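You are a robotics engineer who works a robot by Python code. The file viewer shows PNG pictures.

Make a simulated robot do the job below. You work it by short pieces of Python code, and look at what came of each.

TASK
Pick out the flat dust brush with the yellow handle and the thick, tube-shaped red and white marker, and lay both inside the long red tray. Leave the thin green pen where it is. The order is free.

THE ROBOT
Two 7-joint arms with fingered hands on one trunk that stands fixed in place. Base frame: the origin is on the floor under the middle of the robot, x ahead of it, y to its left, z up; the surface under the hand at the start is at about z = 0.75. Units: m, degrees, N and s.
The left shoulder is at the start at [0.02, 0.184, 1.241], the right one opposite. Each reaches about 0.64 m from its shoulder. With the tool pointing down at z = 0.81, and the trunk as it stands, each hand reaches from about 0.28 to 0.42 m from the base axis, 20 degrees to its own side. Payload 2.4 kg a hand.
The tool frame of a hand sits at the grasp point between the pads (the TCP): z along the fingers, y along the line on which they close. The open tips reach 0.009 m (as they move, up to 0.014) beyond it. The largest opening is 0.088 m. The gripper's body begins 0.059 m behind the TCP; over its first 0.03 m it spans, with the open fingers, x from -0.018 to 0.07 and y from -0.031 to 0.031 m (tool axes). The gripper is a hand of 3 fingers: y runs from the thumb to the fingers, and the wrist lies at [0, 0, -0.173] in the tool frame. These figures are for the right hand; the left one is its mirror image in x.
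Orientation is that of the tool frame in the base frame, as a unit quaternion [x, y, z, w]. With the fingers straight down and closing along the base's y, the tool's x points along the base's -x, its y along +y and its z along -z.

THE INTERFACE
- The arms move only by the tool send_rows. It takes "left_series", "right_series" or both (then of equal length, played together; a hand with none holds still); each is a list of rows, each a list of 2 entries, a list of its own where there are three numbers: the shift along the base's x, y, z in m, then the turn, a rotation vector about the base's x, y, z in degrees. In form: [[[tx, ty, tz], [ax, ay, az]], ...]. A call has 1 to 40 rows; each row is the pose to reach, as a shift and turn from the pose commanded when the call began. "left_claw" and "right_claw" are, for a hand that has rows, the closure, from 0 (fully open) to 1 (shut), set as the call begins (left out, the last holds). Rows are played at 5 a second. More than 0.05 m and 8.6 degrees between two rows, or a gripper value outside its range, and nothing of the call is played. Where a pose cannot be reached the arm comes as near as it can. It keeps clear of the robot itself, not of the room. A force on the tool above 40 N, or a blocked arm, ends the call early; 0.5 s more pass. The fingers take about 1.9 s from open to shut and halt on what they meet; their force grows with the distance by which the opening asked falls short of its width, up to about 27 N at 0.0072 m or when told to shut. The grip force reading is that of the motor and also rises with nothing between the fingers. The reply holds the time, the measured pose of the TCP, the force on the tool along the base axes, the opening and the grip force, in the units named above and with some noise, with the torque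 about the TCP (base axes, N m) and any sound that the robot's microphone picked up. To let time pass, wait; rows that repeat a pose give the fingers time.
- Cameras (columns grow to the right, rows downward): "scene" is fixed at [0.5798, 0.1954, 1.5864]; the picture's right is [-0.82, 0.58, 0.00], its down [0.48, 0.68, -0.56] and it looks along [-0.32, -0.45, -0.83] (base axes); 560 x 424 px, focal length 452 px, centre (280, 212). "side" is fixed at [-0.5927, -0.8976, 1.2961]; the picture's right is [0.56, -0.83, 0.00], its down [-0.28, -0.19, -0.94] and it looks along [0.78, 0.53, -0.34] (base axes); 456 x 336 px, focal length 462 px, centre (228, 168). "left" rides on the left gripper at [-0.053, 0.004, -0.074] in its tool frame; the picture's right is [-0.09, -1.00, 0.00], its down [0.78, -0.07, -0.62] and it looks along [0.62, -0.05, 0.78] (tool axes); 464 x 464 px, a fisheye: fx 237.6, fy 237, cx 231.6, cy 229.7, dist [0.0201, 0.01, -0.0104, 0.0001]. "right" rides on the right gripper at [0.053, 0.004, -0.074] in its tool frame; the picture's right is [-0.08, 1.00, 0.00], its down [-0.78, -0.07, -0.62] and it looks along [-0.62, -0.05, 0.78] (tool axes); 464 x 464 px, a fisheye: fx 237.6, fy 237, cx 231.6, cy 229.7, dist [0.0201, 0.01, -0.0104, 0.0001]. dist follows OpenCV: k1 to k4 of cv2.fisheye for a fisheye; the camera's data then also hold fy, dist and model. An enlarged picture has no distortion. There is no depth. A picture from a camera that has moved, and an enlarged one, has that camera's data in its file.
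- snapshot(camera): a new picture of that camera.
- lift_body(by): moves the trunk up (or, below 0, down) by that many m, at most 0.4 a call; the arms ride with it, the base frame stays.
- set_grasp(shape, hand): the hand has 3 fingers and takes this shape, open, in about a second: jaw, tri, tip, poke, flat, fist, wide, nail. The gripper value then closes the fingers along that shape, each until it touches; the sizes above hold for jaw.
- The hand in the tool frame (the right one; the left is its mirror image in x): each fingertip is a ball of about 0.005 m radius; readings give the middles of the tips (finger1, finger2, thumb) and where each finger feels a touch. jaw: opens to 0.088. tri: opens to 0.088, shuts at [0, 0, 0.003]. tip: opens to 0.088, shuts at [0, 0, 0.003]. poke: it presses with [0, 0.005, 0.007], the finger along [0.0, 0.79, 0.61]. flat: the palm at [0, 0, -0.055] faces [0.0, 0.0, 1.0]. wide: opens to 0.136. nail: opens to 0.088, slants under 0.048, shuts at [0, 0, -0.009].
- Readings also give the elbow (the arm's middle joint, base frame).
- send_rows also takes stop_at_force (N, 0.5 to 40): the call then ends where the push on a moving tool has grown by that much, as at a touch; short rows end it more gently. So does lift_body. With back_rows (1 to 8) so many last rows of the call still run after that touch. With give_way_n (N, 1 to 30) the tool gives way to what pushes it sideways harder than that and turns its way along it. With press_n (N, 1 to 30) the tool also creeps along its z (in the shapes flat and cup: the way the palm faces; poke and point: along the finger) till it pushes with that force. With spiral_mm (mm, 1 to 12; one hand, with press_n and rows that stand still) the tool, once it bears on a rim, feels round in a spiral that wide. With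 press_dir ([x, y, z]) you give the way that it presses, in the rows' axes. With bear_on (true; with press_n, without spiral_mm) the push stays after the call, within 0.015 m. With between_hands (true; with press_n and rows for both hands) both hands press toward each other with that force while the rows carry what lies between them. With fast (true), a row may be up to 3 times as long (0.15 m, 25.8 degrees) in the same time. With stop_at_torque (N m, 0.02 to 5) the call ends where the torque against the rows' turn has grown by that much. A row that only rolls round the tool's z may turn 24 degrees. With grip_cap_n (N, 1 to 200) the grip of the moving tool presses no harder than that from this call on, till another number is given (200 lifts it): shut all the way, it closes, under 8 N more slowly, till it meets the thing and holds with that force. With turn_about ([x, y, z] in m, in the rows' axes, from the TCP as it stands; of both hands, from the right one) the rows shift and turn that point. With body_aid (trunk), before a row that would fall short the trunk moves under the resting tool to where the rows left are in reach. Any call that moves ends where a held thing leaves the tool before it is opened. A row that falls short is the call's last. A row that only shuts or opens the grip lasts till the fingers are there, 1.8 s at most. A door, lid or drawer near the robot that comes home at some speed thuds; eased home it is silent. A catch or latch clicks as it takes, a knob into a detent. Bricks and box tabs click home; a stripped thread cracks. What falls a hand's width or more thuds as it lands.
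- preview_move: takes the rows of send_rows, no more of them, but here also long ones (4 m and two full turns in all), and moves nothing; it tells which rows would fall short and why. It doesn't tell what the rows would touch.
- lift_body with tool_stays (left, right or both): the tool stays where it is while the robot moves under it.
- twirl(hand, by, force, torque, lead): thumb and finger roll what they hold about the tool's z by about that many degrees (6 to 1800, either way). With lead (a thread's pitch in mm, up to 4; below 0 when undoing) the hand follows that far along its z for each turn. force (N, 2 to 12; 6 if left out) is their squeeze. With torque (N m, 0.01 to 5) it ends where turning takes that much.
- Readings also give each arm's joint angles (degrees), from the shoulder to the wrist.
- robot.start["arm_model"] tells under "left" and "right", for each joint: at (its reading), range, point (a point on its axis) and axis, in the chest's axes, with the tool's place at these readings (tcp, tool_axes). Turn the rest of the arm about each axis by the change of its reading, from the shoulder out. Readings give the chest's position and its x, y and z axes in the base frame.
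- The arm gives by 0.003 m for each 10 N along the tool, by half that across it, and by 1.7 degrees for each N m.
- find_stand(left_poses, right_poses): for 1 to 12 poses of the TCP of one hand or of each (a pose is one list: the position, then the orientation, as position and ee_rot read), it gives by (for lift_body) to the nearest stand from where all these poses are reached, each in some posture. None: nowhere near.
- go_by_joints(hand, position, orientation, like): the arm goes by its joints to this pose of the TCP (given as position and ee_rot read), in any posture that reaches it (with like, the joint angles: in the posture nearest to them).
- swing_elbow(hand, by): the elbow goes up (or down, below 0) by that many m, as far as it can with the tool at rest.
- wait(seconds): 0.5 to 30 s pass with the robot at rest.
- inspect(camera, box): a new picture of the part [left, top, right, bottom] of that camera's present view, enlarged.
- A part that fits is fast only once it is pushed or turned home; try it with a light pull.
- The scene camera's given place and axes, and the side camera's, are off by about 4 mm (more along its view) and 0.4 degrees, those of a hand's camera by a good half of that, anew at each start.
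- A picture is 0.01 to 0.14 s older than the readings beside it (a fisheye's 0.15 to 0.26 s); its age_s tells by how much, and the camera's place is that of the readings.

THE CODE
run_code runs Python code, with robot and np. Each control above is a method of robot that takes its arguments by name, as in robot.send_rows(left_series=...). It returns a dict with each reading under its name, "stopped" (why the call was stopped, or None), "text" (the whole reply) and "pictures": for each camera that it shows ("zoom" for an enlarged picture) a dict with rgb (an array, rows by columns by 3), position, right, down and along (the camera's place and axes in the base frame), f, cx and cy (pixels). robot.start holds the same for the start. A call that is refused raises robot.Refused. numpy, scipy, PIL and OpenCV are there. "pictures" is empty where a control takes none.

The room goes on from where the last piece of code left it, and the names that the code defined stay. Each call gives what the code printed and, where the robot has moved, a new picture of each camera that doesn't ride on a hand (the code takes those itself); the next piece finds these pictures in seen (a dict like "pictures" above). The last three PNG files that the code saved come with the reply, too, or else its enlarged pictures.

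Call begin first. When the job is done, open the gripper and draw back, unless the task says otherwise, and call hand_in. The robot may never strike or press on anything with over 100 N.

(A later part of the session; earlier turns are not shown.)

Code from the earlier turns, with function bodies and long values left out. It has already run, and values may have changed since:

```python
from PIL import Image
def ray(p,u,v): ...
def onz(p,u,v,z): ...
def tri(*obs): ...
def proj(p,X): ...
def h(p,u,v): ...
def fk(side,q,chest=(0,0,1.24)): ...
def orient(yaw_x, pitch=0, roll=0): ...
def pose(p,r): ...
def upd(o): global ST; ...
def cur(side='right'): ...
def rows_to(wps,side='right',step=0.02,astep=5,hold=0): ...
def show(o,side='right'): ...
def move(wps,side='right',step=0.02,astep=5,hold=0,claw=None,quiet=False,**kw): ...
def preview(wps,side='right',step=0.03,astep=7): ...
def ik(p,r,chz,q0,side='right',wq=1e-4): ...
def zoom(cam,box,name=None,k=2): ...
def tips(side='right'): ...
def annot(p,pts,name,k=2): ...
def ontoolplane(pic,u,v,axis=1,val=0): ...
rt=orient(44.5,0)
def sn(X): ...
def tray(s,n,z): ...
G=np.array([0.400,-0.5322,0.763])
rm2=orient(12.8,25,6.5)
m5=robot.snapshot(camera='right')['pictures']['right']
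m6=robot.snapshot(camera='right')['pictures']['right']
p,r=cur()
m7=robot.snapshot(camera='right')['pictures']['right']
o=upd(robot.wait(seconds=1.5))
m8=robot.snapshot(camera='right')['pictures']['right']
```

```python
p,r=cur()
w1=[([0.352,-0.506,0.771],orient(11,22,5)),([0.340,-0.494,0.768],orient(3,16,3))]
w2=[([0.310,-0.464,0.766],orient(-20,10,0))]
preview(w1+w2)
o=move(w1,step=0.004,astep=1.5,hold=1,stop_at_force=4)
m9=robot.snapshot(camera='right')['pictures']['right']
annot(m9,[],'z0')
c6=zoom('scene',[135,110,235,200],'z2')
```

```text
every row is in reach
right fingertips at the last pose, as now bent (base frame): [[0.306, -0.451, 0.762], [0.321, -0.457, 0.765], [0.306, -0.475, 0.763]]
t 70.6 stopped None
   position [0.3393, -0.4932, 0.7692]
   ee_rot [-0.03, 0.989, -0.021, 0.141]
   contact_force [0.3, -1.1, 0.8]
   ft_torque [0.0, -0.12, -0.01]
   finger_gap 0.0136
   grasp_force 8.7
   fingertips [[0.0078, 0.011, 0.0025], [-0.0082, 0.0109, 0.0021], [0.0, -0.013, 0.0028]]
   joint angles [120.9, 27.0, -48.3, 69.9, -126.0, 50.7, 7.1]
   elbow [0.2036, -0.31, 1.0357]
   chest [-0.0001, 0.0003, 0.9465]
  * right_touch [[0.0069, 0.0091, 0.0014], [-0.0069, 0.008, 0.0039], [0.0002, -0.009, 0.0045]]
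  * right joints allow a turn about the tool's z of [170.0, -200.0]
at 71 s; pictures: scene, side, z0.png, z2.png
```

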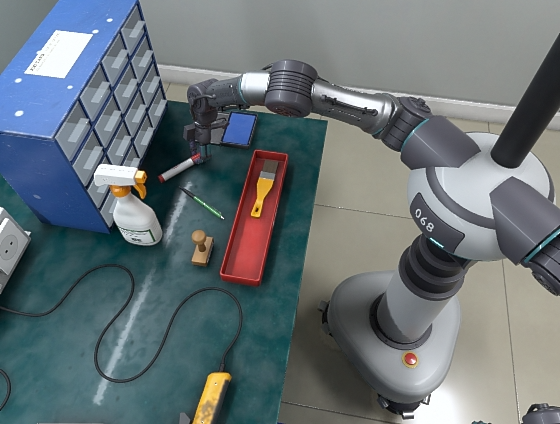

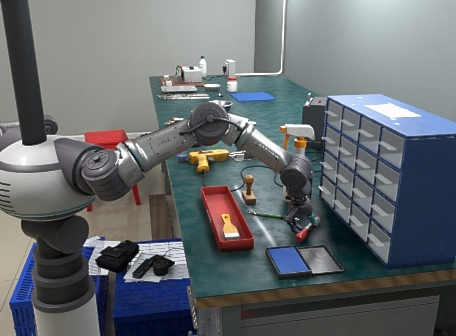

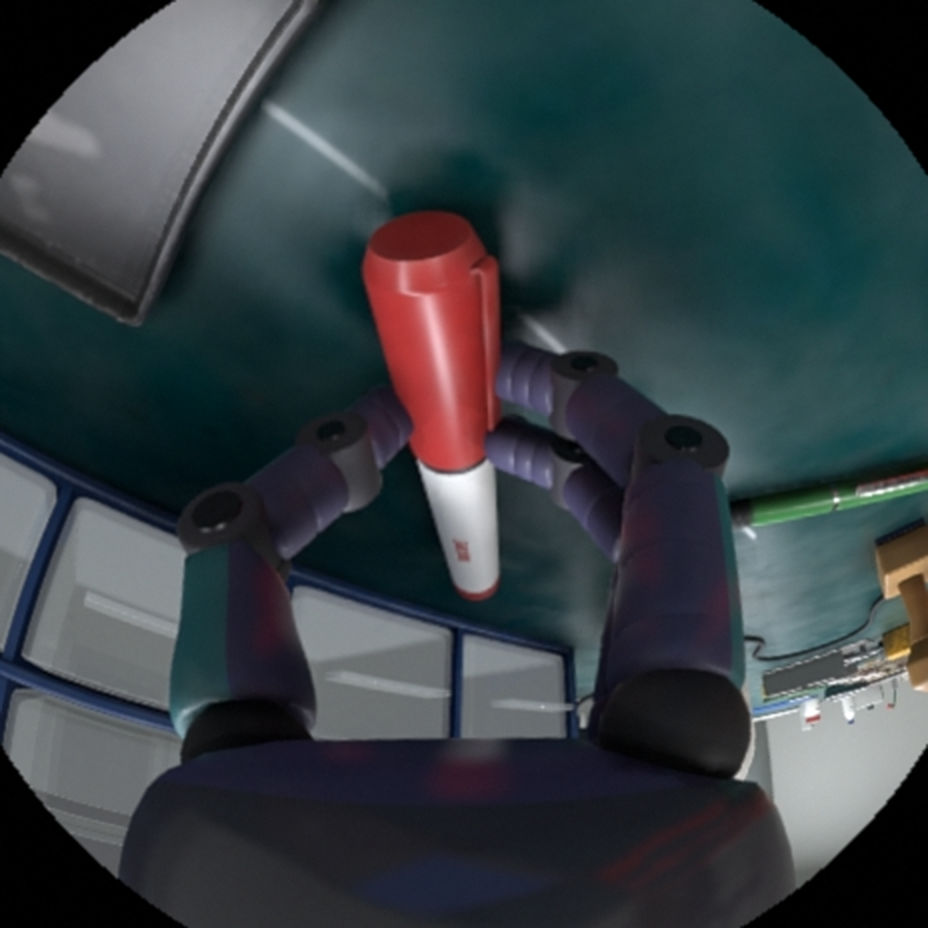

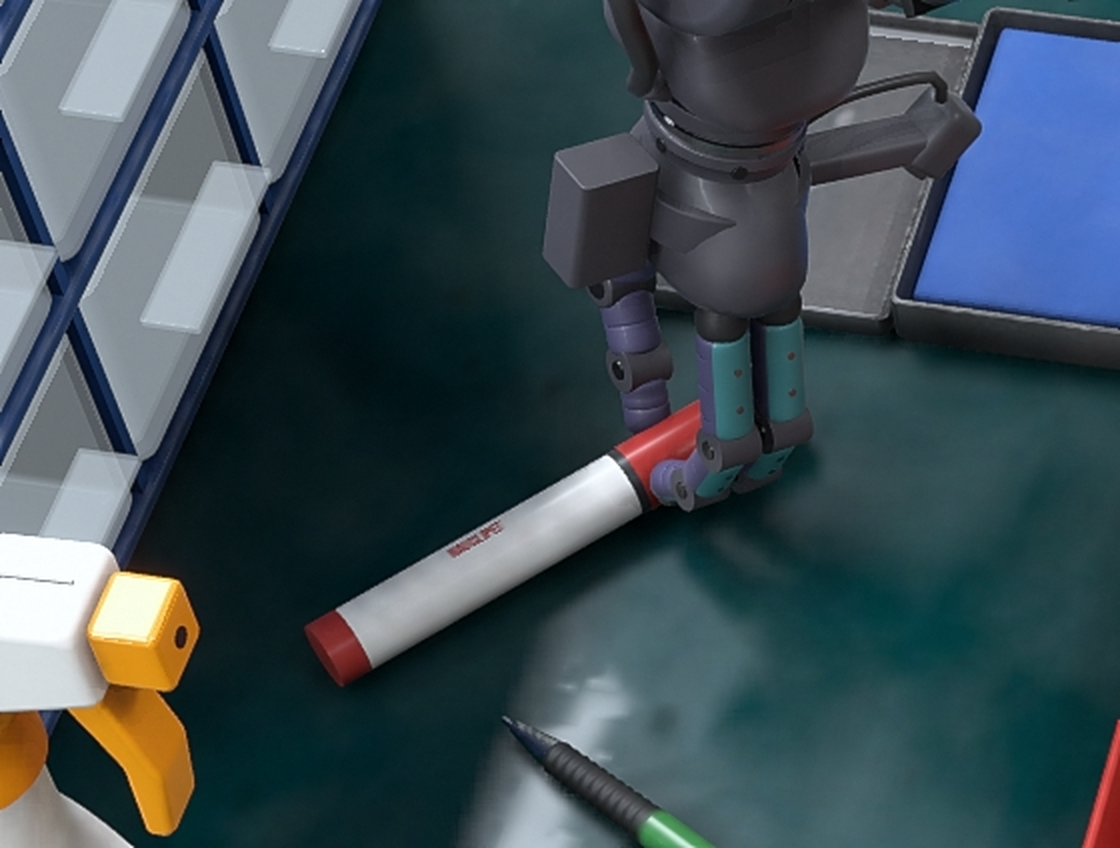

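```python
w2=[([0.310,-0.465,0.766],orient(-20,12,0))]
o=move(w2,step=0.004,astep=2,hold=1,stop_at_force=4)
o=move([([0.310,-0.465,0.761],orient(-20,12,0))],step=0.001,hold=1,stop_at_force=1.5); print(tips())
m9=robot.snapshot(camera='right')['pictures']['right']
annot(m9,[],'z0')
c6=zoom('scene',[135,110,235,200],'z2')
s6=zoom('side',[250,185,340,252],'z1')
```

```text
t 73.7 stopped None
   position [0.3105, -0.4655, 0.7664]
   ee_rot [0.175, 0.979, -0.022, 0.1]
   contact_force [-0.2, 0.1, 0.8]
   ft_torque [0.0, 0.01, -0.02]
   finger_gap 0.013
   grasp_force 8.6
   fingertips [[0.008, 0.0094, 0.0029], [-0.0077, 0.0108, 0.0041], [0.0, -0.013, 0.0028]]
   joint angles [123.2, 17.4, -51.9, 86.3, -122.2, 46.2, 25.7]
   elbow [0.2146, -0.2754, 1.0581]
   chest [0.0, 0.0003, 0.9467]
  * right_touch [[0.0078, 0.0072, 0.0028], [-0.0075, 0.0081, 0.0023], [0.0, -0.0097, 0.0038]]
  * right joints allow a turn about the tool's z of [150.0, -220.0]
t 74.6 stopped stopped in row 2 (right hand): the force on the tool changed by as much as was asked; the commanded pose now lies on the row's line, as far along as the tool got
   position [0.3106, -0.4656, 0.7662]
   ee_rot [0.174, 0.979, -0.02, 0.1]
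   contact_force [-0.1, -0.1, 1.4]
   ft_torque [-0.02, -0.02, 0.01]
   finger_gap 0.013
   grasp_force 9.8
   fingertips [[0.008, 0.0094, 0.0029], [-0.0077, 0.0108, 0.0041], [0.0, -0.013, 0.0028]]
   joint angles [123.3, 17.6, -51.8, 86.2, -122.1, 46.3, 25.4]
   elbow [0.2135, -0.275, 1.0562]
   chest [-0.0001, 0.0002, 0.9467]
  * right_touch [[0.0083, 0.0081, 0.0028], [-0.0083, 0.0081, 0.0024], [-0.0005, -0.0105, 0.0027]]
  * right joints allow a turn about the tool's z of [150.0, -220.0]
  * stopped in row 2 (right hand) the force on the tool changed by as much as was asked; the commanded pose now lies on the row's line, as far along as the tool got
[[ 0.307  -0.4543  0.7617]
 [ 0.3222 -0.4584  0.7637]
 [ 0.3066 -0.478   0.7635]]
at 75 s; pictures: scene, side, z0.png, z2.png, z1.png
```

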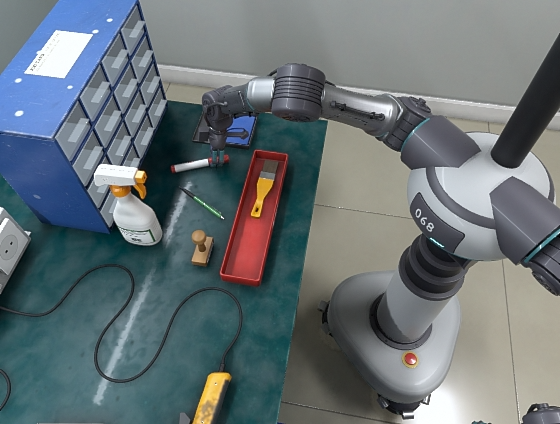

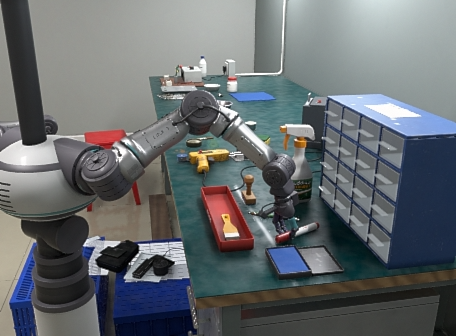

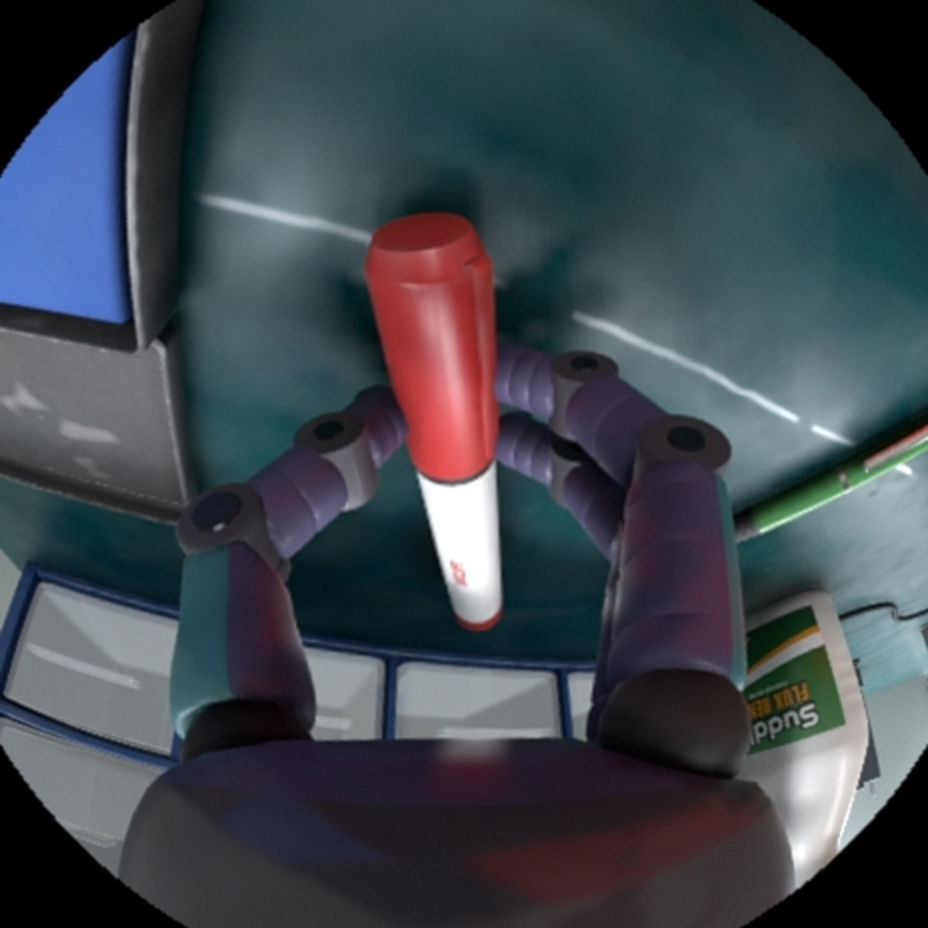

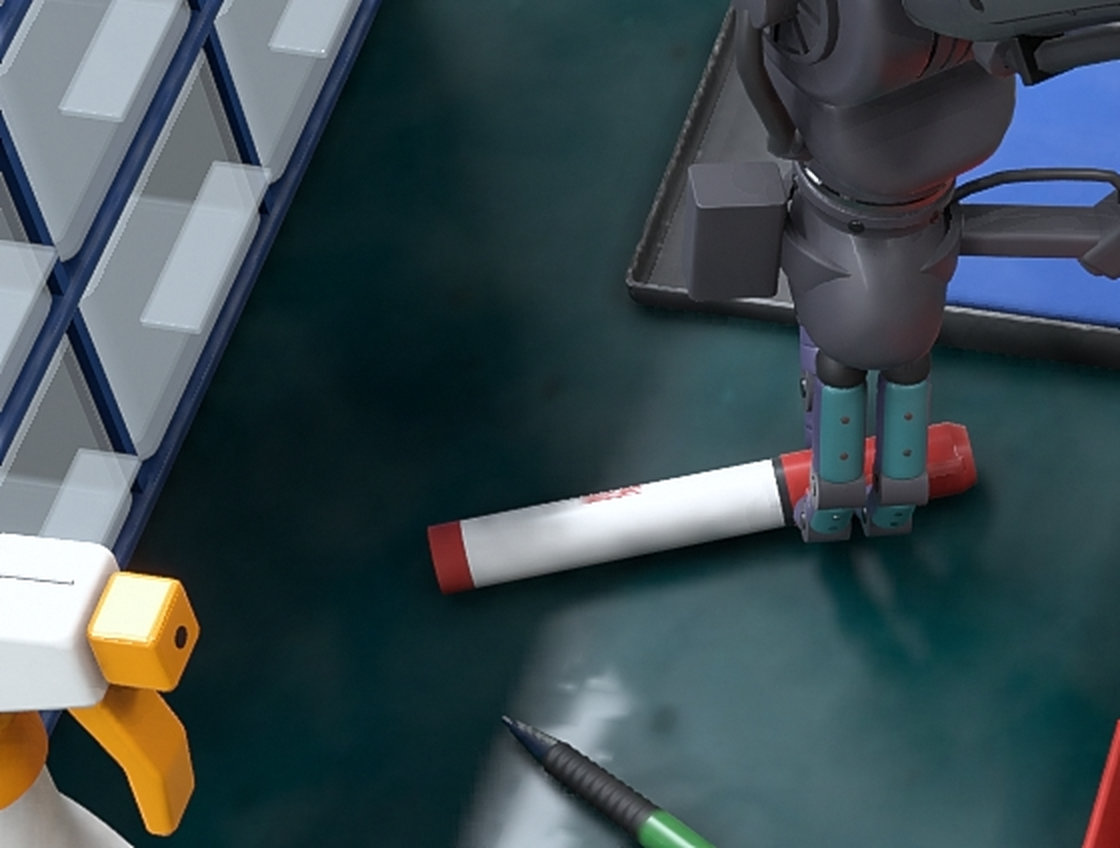

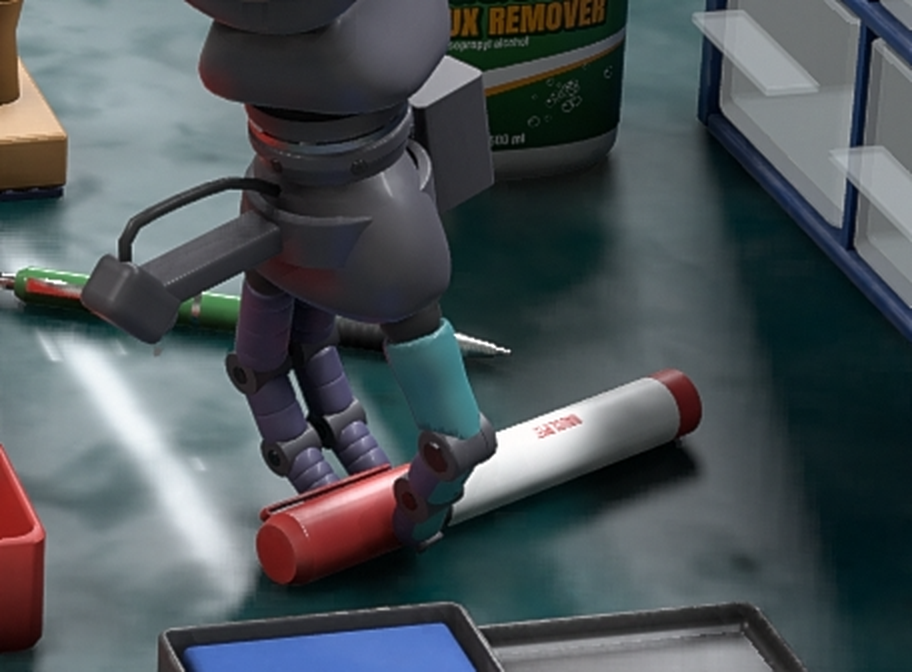

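```python
o=upd(robot.send_rows(right_series=[[[0,0,0],[0,0,0]]]*6,right_claw=0.75))
o=upd(robot.send_rows(right_series=[[[0,0,0],[0,0,0]]]*6,right_claw=0.58)); show(o)
n1=robot.snapshot(camera='right')['pictures']['right']
o=upd(robot.wait(seconds=1.0))
n2=robot.snapshot(camera='right')['pictures']['right']
Image.fromarray(np.hstack([x['rgb'][80:340,130:330] for x in (m9,n1,n2)])).resize((1200,520),Image.LANCZOS).save('z1.png')
annot(n2,[],'z0')
c6=zoom('scene',[150,125,250,195],'z2')
```

```text
t 78.5 stopped None
   position [0.3107, -0.4656, 0.7659]
   ee_rot [0.174, 0.979, -0.02, 0.1]
   contact_force [0.0, 0.3, 0.8]
   ft_torque [-0.01, 0.04, 0.03]
   finger_gap 0.0367
   grasp_force 0.2
   fingertips [[0.0083, 0.0242, 0.0044], [-0.0083, 0.0234, 0.0041], [0.0, -0.0251, 0.003]]
   joint angles [123.2, 17.6, -51.8, 86.2, -122.1, 46.2, 25.4]
   elbow [0.2135, -0.275, 1.0562]
   chest [0.0, 0.0002, 0.9467]
  * left_mean force [-0.01, 0.0, 0.16]
  * right_mean force [0.04, -0.1, 0.25]
  * right joints allow a turn about the tool's z of [150.0, -220.0]
at 80 s; pictures: scene, side, z1.png, z0.png, z2.png
```

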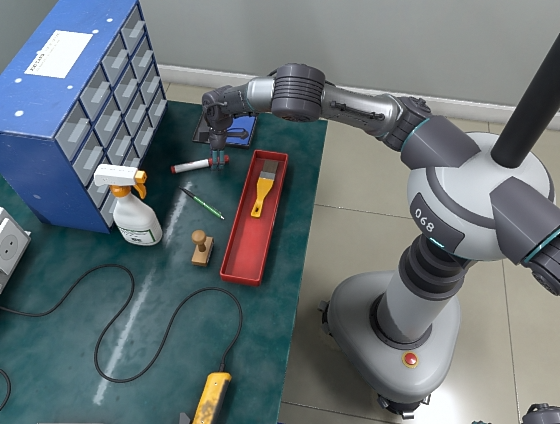

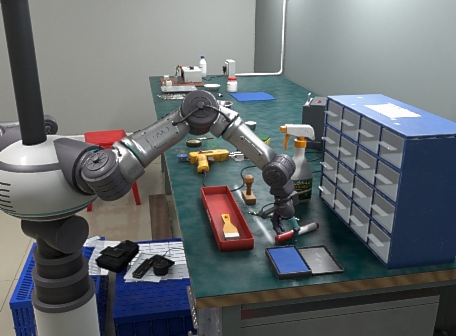

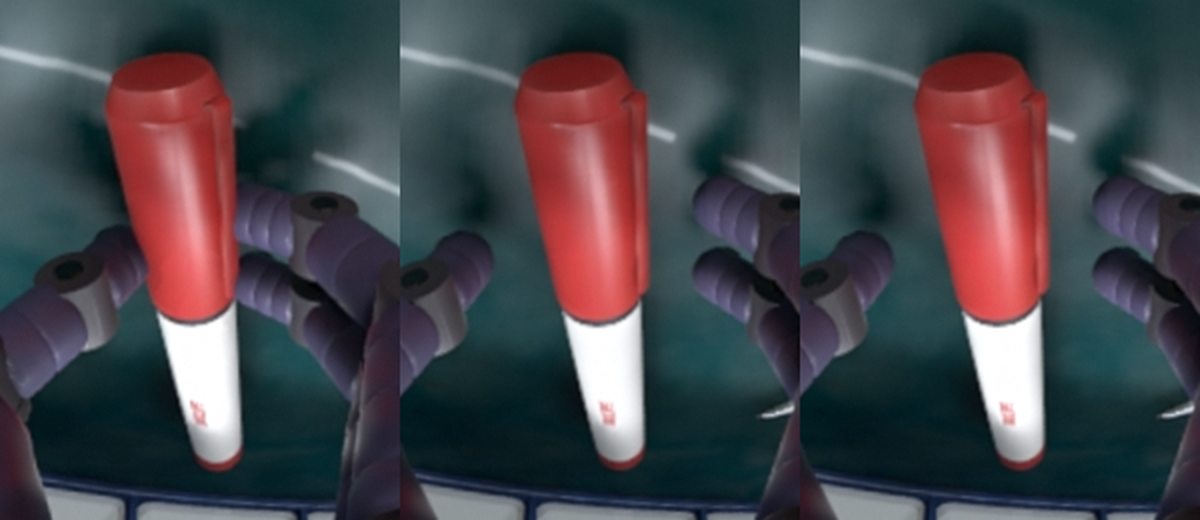

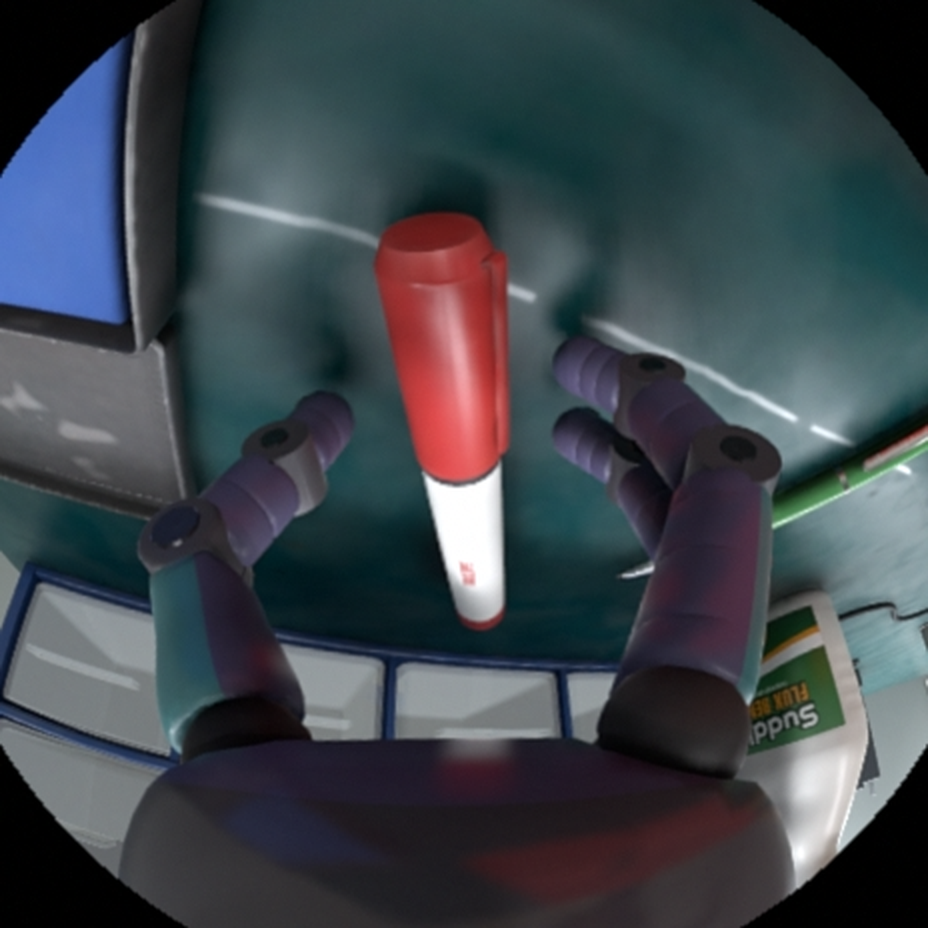

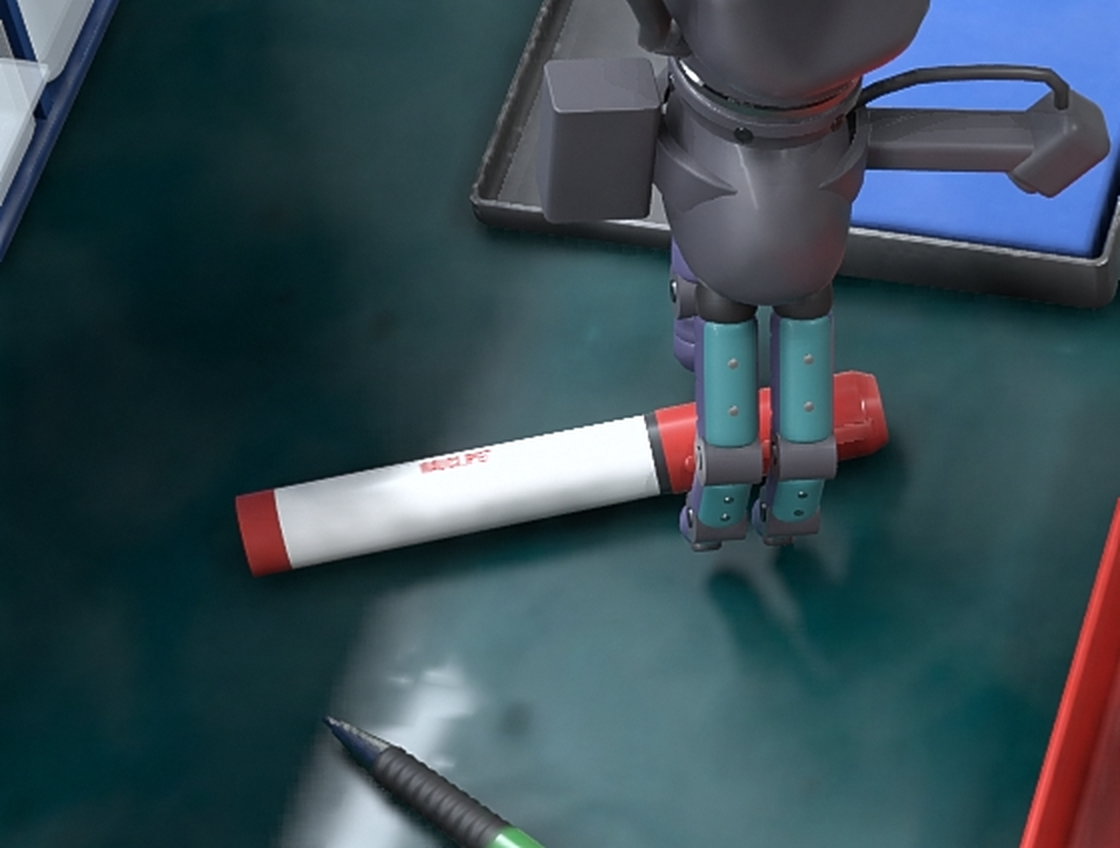

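```python
e1=onz(c6,246/2,535/2,0.7595);e2=onz(c6,880/2,412/2,0.7595);print(e1,e2,np.linalg.norm(e1-e2),np.degrees(np.arctan2(*(e1-e2)[1::-1])))
k1=onz(n2,432/2,232/2,0.7595);k2=onz(n2,482/2,612/2,0.7595);print(k1,k2,np.linalg.norm(k1-k2),np.degrees(np.arctan2(*(k2-k1)[1::-1])))
hd=-19.7; M2=np.array([np.cos(np.radians(hd)),np.sin(np.radians(hd)),0])
p,r=cur()
G2=np.r_[p[:2],0.76]+0.0355*M2
r2=orient(hd,0,0)
w=[(p+[0,0,0.012],r),(G2+[0,0,0.018],r2)]
preview(w+[(G2,r2)])
o=move(w,step=0.006,astep=2.5,hold=2,stop_at_force=4)
n3=robot.snapshot(camera='right')['pictures']['right']
annot(n3,[np.r_[cur()[0][:2],0.7595]+M2*k for k in (-0.069,-0.03,0,0.03,0.069)],'z0')
c7=zoom('scene',[150,125,250,195],'z2')
```

```text
[ 0.3985 -0.5003  0.7595] [ 0.2722 -0.4523  0.7595] 0.13512733894991222 -20.83138975253265
[ 0.2722 -0.4521  0.7595] [ 0.4048 -0.5007  0.7595] 0.14124289189904832 -20.1287681864763
every row is in reach
right fingertips at the last pose, as now bent (base frame): [[0.344, -0.452, 0.755], [0.359, -0.457, 0.755], [0.335, -0.501, 0.756]]
t 82.3 stopped None
   position [0.3447, -0.4783, 0.7768]
   ee_rot [0.169, 0.986, 0.001, 0.001]
   contact_force [0.5, -0.3, 0.2]
   ft_torque [-0.01, 0.05, 0.01]
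   finger_gap 0.0368
   grasp_force 0.1
   fingertips [[0.0083, 0.0242, 0.0044], [-0.0083, 0.0234, 0.0041], [0.0, -0.0251, 0.003]]
   joint angles [109.2, 22.7, -56.0, 52.1, -131.2, 71.7, 47.2]
   elbow [0.2244, -0.294, 1.0028]
   chest [0.0, 0.0002, 0.9467]
  * left_mean force [0.07, 0.2, -0.04]
  * right_mean force [-0.11, -0.05, -0.13]
  * right joints allow a turn about the tool's z of [130.0, -230.0]
at 82 s; pictures: scene, side, z0.png, z2.png
```

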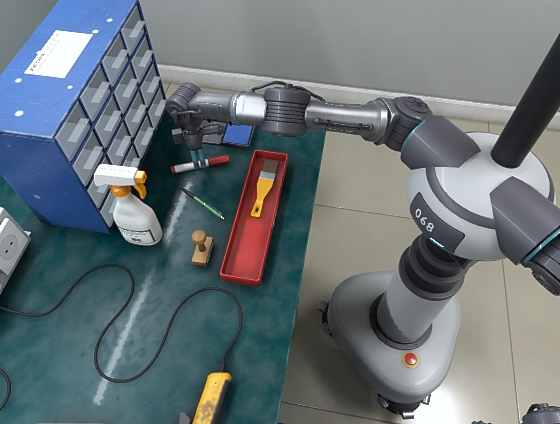

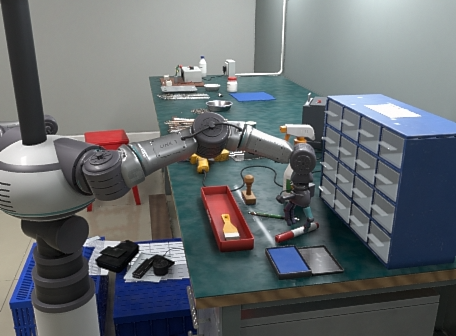

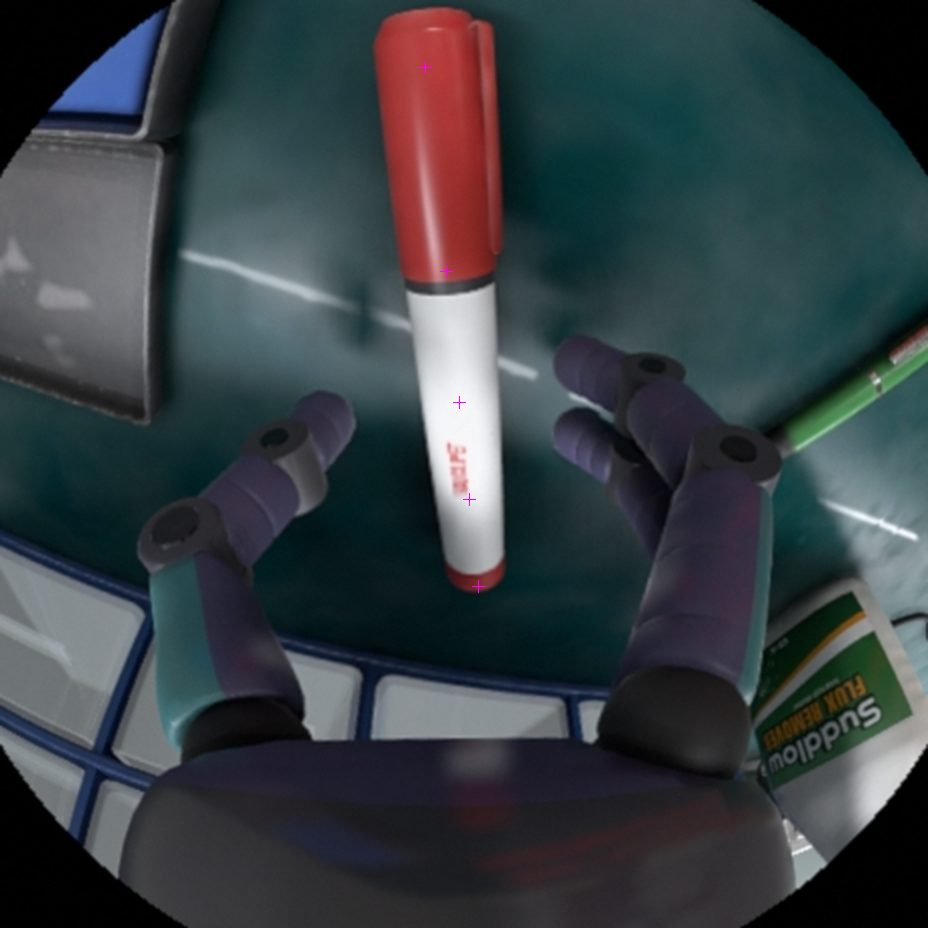

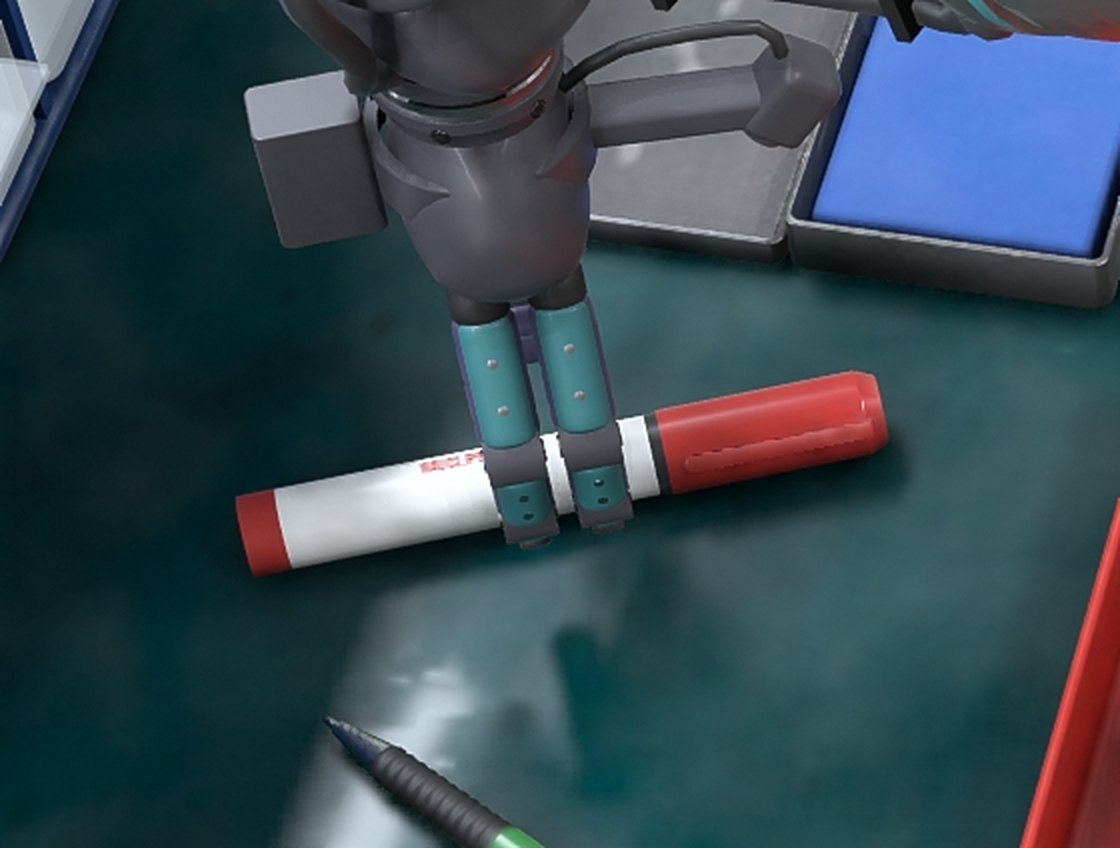

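```python
G3=np.r_[(cur()[0]-0.003*M2)[:2],0.7622]
r2=orient(-20,0,0)
o=move([(G3,r2)],step=0.003,hold=2,stop_at_force=2,quiet=True); print(o['stopped'],tips())
o=upd(robot.send_rows(right_series=[[[0,0,0],[0,0,0]]]*6,right_claw=1.0,grip_cap_n=12)); show(o); print(tips())
n4=robot.snapshot(camera='right')['pictures']['right']
p,r=cur()
o=move([(p+[-0.003,0.003,0.015],r)],step=0.004,hold=4)
n5=robot.snapshot(camera='right')['pictures']['right']
Image.fromarray(np.hstack([x['rgb'][0:340,110:350] for x in (n4,n5)])).resize((960,680),Image.LANCZOS).save('z0.png')
s6=zoom('side',[255,185,345,252],'z1')
```

```text
None [[ 0.3408 -0.4519  0.7582]
 [ 0.3561 -0.4584  0.7586]
 [ 0.3316 -0.5011  0.7595]]
t 86.5 stopped None
   position [0.3402, -0.4776, 0.7626]
   ee_rot [0.175, 0.985, 0.001, 0.003]
   contact_force [-0.6, -0.4, -0.6]
   ft_torque [0.01, -0.02, -0.01]
   finger_gap 0.012
   grasp_force 12.3
   fingertips [[0.0079, 0.0113, 0.0046], [-0.0079, 0.0111, 0.0032], [-0.0009, -0.0114, 0.0015]]
   joint angles [107.8, 22.5, -55.1, 53.9, -130.1, 69.3, 46.5]
   elbow [0.2262, -0.296, 0.9964]
   chest [0.0, 0.0002, 0.9467]
  * left_mean force [-0.03, 0.19, -0.15]
  * right_mean force [0.04, 0.06, 0.13]
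  * right_touch [[0.0084, 0.008, 0.0034], [-0.0084, 0.0079, 0.0027], [0.0006, -0.0079, 0.0024]]
  * right joints allow a turn about the tool's z of [130.0, -230.0]
[[ 0.3367 -0.4643  0.758 ]
 [ 0.3515 -0.4699  0.7595]
 [ 0.3371 -0.4886  0.7611]]
t 88.2 stopped None
   position [0.3381, -0.4738, 0.7772]
   ee_rot [0.175, 0.985, 0.001, 0.003]
   contact_force [0.5, -0.2, -0.4]
   ft_torque [-0.03, 0.02, -0.02]
   finger_gap 0.012
   grasp_force 11.8
   fingertips [[0.0079, 0.0113, 0.0046], [-0.0079, 0.0111, 0.0032], [-0.0009, -0.0114, 0.0015]]
   joint angles [110.7, 20.8, -56.5, 57.0, -130.6, 70.0, 45.6]
   elbow [0.2295, -0.2911, 1.0102]
   chest [0.0, 0.0002, 0.9467]
  * left_mean force [-0.1, 0.3, -0.2]
  * right_mean force [-0.29, 0.06, -0.43]
  * right_touch [[0.0083, 0.0078, 0.0043], [-0.0088, 0.0082, 0.0034], [-0.0005, -0.0083, 0.0018]]
  * right joints allow a turn about the tool's z of [130.0, -230.0]
at 88 s; pictures: scene, side, z0.png, z1.png
```

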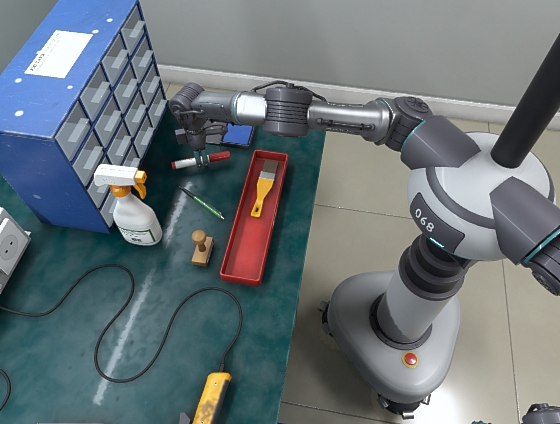

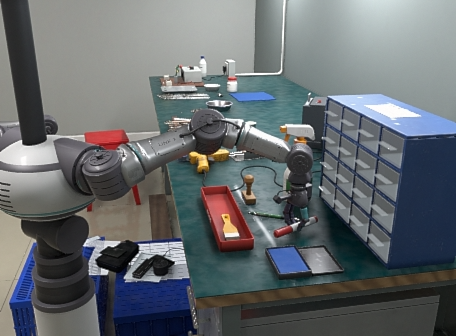

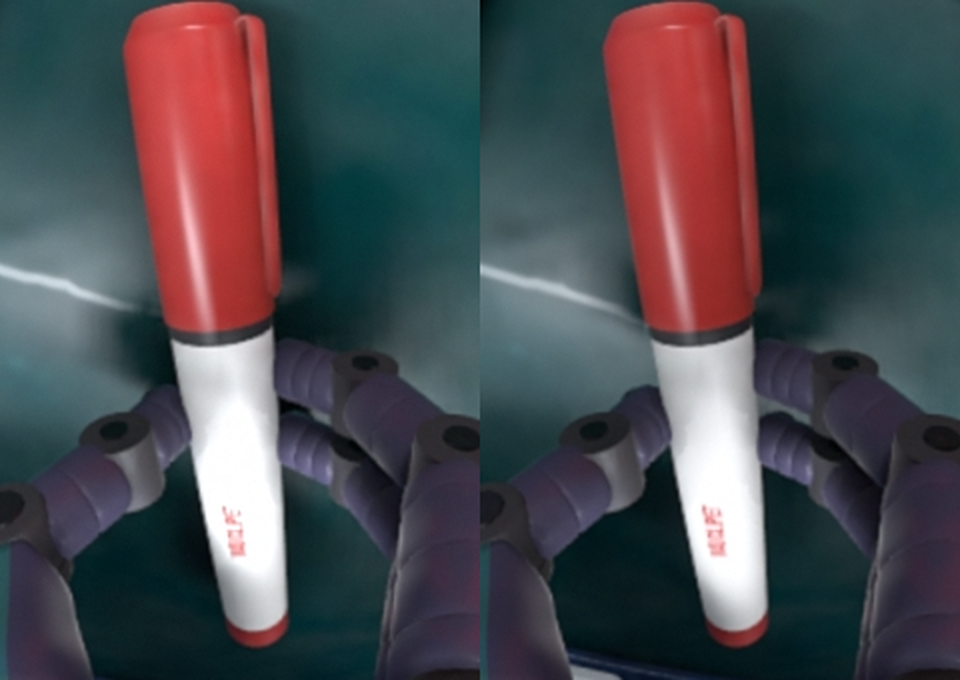

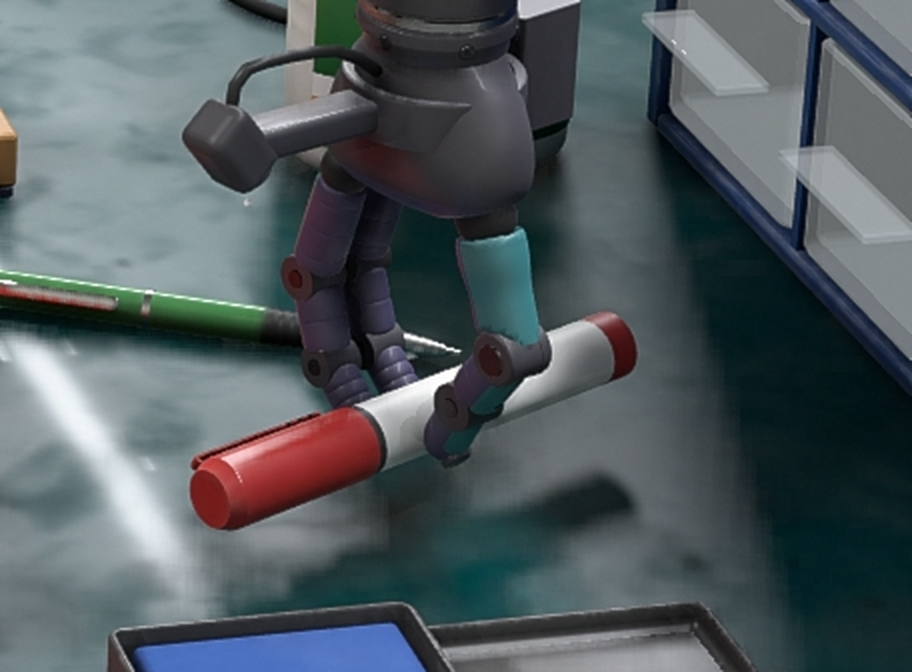

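```python
p,r=cur()
w=[([0.325,-0.455,0.825],r),(tray(-0.02,0.02,0.825),orient(35)),(tray(0.088,0.004,0.815),rt)]
preview(w)
o=move(w,step=0.012,astep=5,hold=2)
print(sn(cur()[0]))
n6=robot.snapshot(camera='right')['pictures']['right']
annot(n6,[],'z0')
c8=zoom('scene',[185,185,305,295],'z1')
s8=zoom('side',[180,160,280,235],'z2')
```

```text
every row is in reach
right fingertips at the last pose, as now bent (base frame): [[0.357, -0.222, 0.812], [0.368, -0.21, 0.813], [0.379, -0.232, 0.814]]
t 94.4 stopped None
   position [0.3698, -0.2231, 0.8156]
   ee_rot [-0.378, 0.926, -0.001, -0.002]
   contact_force [-0.6, 0.0, 0.3]
   ft_torque [0.03, 0.04, -0.03]
   finger_gap 0.012
   grasp_force 11.6
   fingertips [[0.0079, 0.0113, 0.0046], [-0.0079, 0.0111, 0.0032], [-0.0009, -0.0114, 0.0015]]
   joint angles [133.9, -18.9, -30.9, 92.8, -138.6, 57.7, 9.3]
   elbow [0.2018, -0.1215, 1.0902]
   chest [0.0001, -0.0004, 0.9455]
  * left_mean force [0.01, 0.14, 0.11]
  * right_mean force [0.04, 0.45, -0.37]
  * right_touch [[0.0077, 0.0081, 0.0037], [-0.0078, 0.0079, 0.0024], [-0.0003, -0.0081, 0.0017]]
  * right joints allow a turn about the tool's z of [160.0, -200.0]
[0.0882 0.0027 0.8156]
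at 94 s; pictures: scene, side, z0.png, z1.png, z2.png
```

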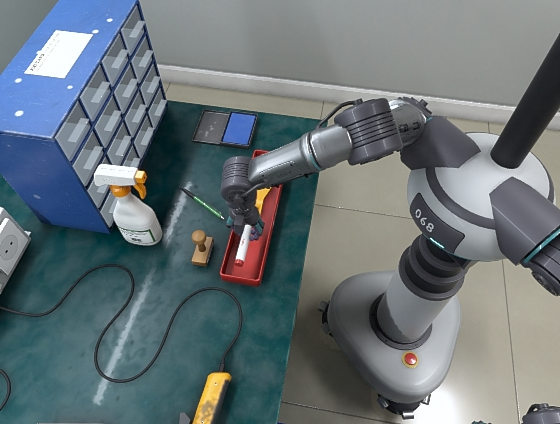

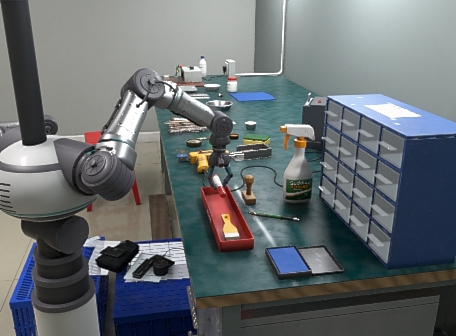

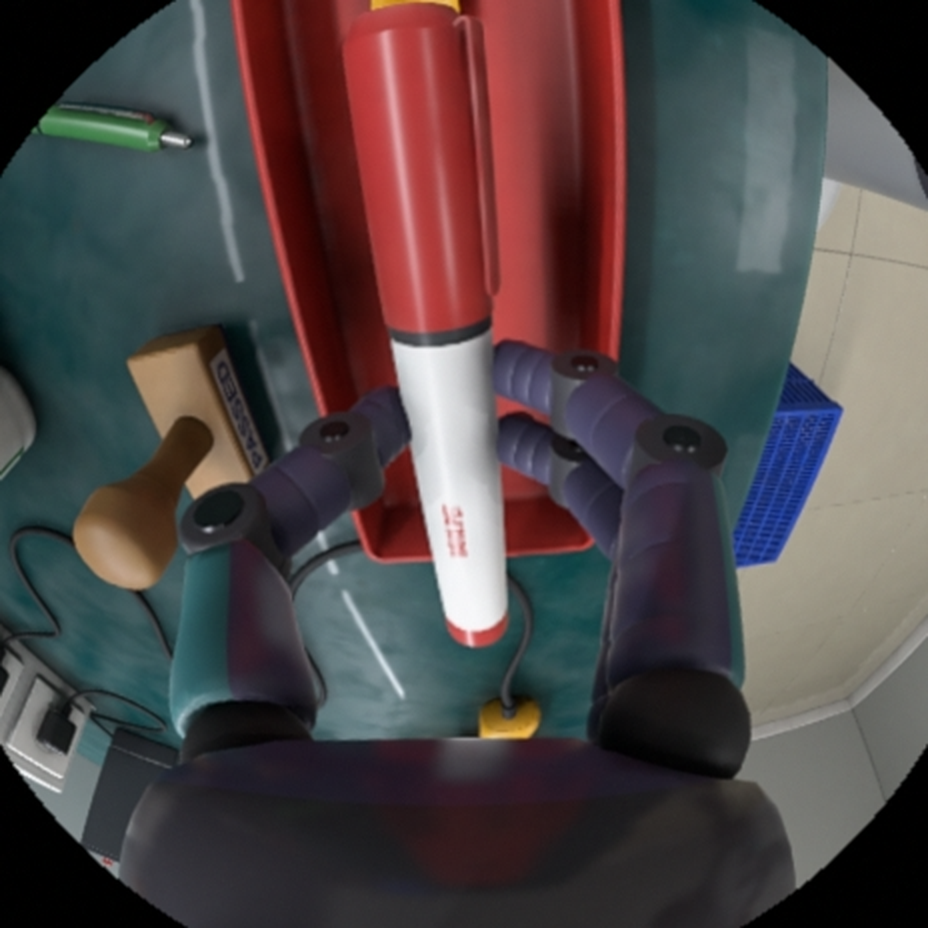

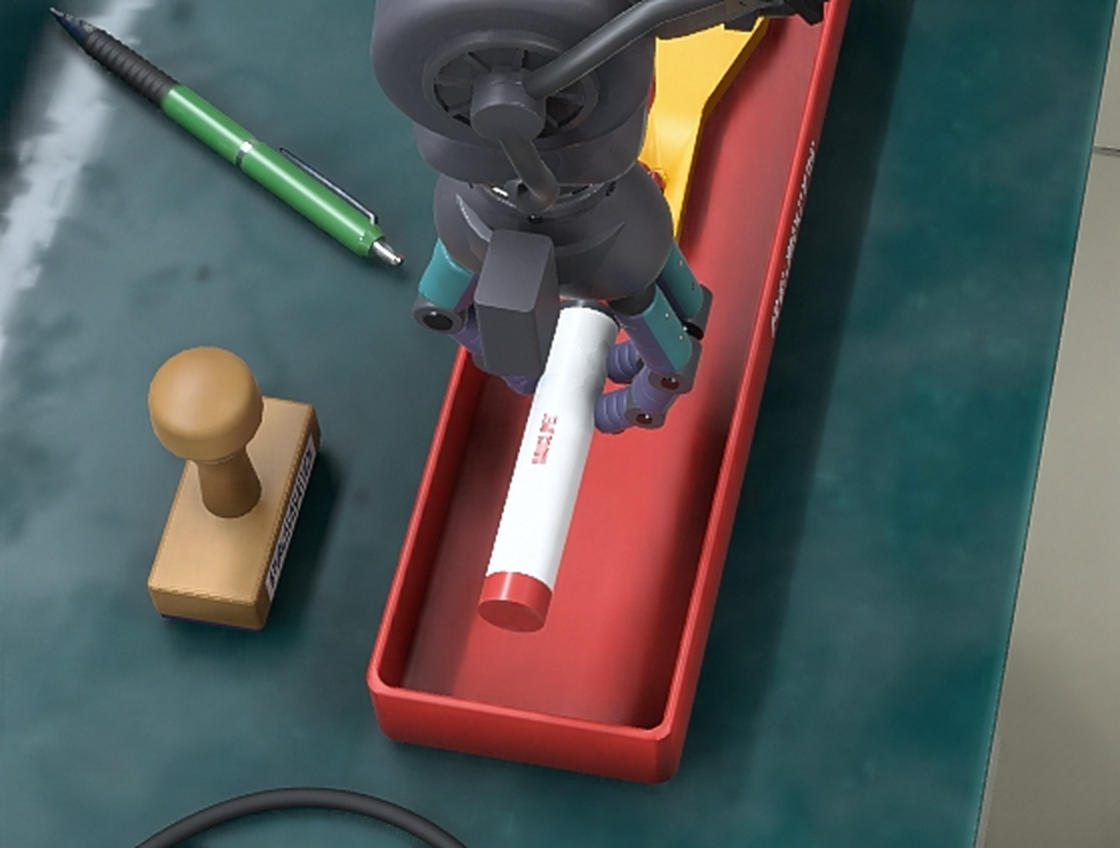

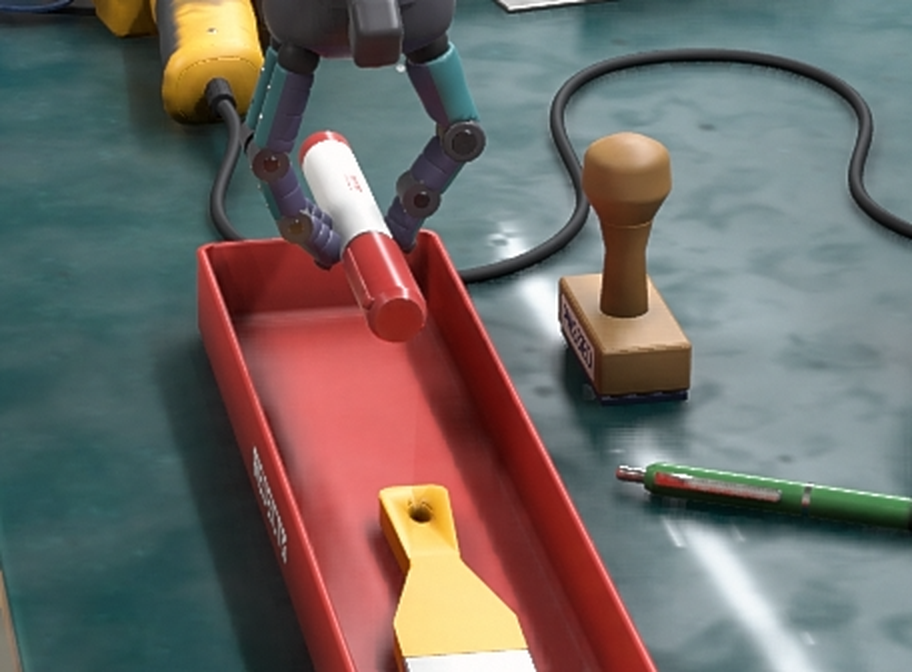

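```python
zc=cur()[0][2]-0.002
print('hand: cap end',sn(onz(n6,415/2,8/2,zc)),'tail',sn(onz(n6,478/2,628/2,zc)),'handle end',sn(onz(n6,415/2,8/2,0.762)),'end wall inner',sn(onz(n6,420/2,556/2,0.781)))
print('scene: tail',sn(onz(c8,512/2,613/2,zc)),'end wall inner',sn(onz(c8,520/2,705/2,0.781)))
for u,v in [(233,10),(265,200),(310,390),(622,10),(626,200),(619,350)]: print((u,v),sn(onz(n6,u/2,v/2,0.781)))
o=move([(tray(0.088,0.004,0.795),rt)],step=0.005,hold=2,stop_at_force=2)
print(sn(cur()[0]))
n7=robot.snapshot(camera='right')['pictures']['right']
annot(n7,[],'z0')
c8=zoom('scene',[185,185,305,295],'z1')
```

```text
hand: cap end [0.0145 0.0029 0.8136] tail [0.1594 0.0038 0.8136] handle end [-0.0003  0.0063  0.762 ] end wall inner [0.1626 0.0237 0.781 ]
scene: tail [ 0.1549 -0.0007  0.8136] end wall inner [ 0.1641 -0.0024  0.781 ]
(233, 10) [-0.0045  0.0436  0.781 ]
(265, 200) [0.0424 0.0436 0.781 ]
(310, 390) [0.0937 0.0442 0.781 ]
(622, 10) [ 0.0062 -0.0374  0.781 ]
(626, 200) [ 0.0503 -0.0374  0.781 ]
(619, 350) [ 0.0885 -0.0378  0.781 ]
t 96.0 stopped None
   position [0.3713, -0.2256, 0.7937]
   ee_rot [-0.378, 0.926, -0.002, -0.002]
   contact_force [0.7, 0.4, 0.2]
   ft_torque [0.01, -0.02, -0.01]
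   finger_gap 0.0116
   grasp_force 11.8
   fingertips [[0.0082, 0.011, 0.0034], [-0.0079, 0.0111, 0.0032], [0.0004, -0.0117, 0.0032]]
   joint angles [131.0, -18.1, -30.3, 93.0, -137.2, 54.5, 8.3]
   elbow [0.2111, -0.1251, 1.0808]
   chest [0.0001, -0.0004, 0.9455]
  * left_mean force [-0.33, -0.01, -0.09]
  * right_mean force [0.0, 0.1, -0.36]
  * right_touch [[0.0081, 0.0077, 0.0034], [-0.0079, 0.0081, 0.0024], [-0.0005, -0.0088, 0.0033]]
  * right joints allow a turn about the tool's z of [170.0, -190.0]
[0.0875 0.0055 0.7937]
at 96 s; pictures: scene, side, z0.png, z1.png
```

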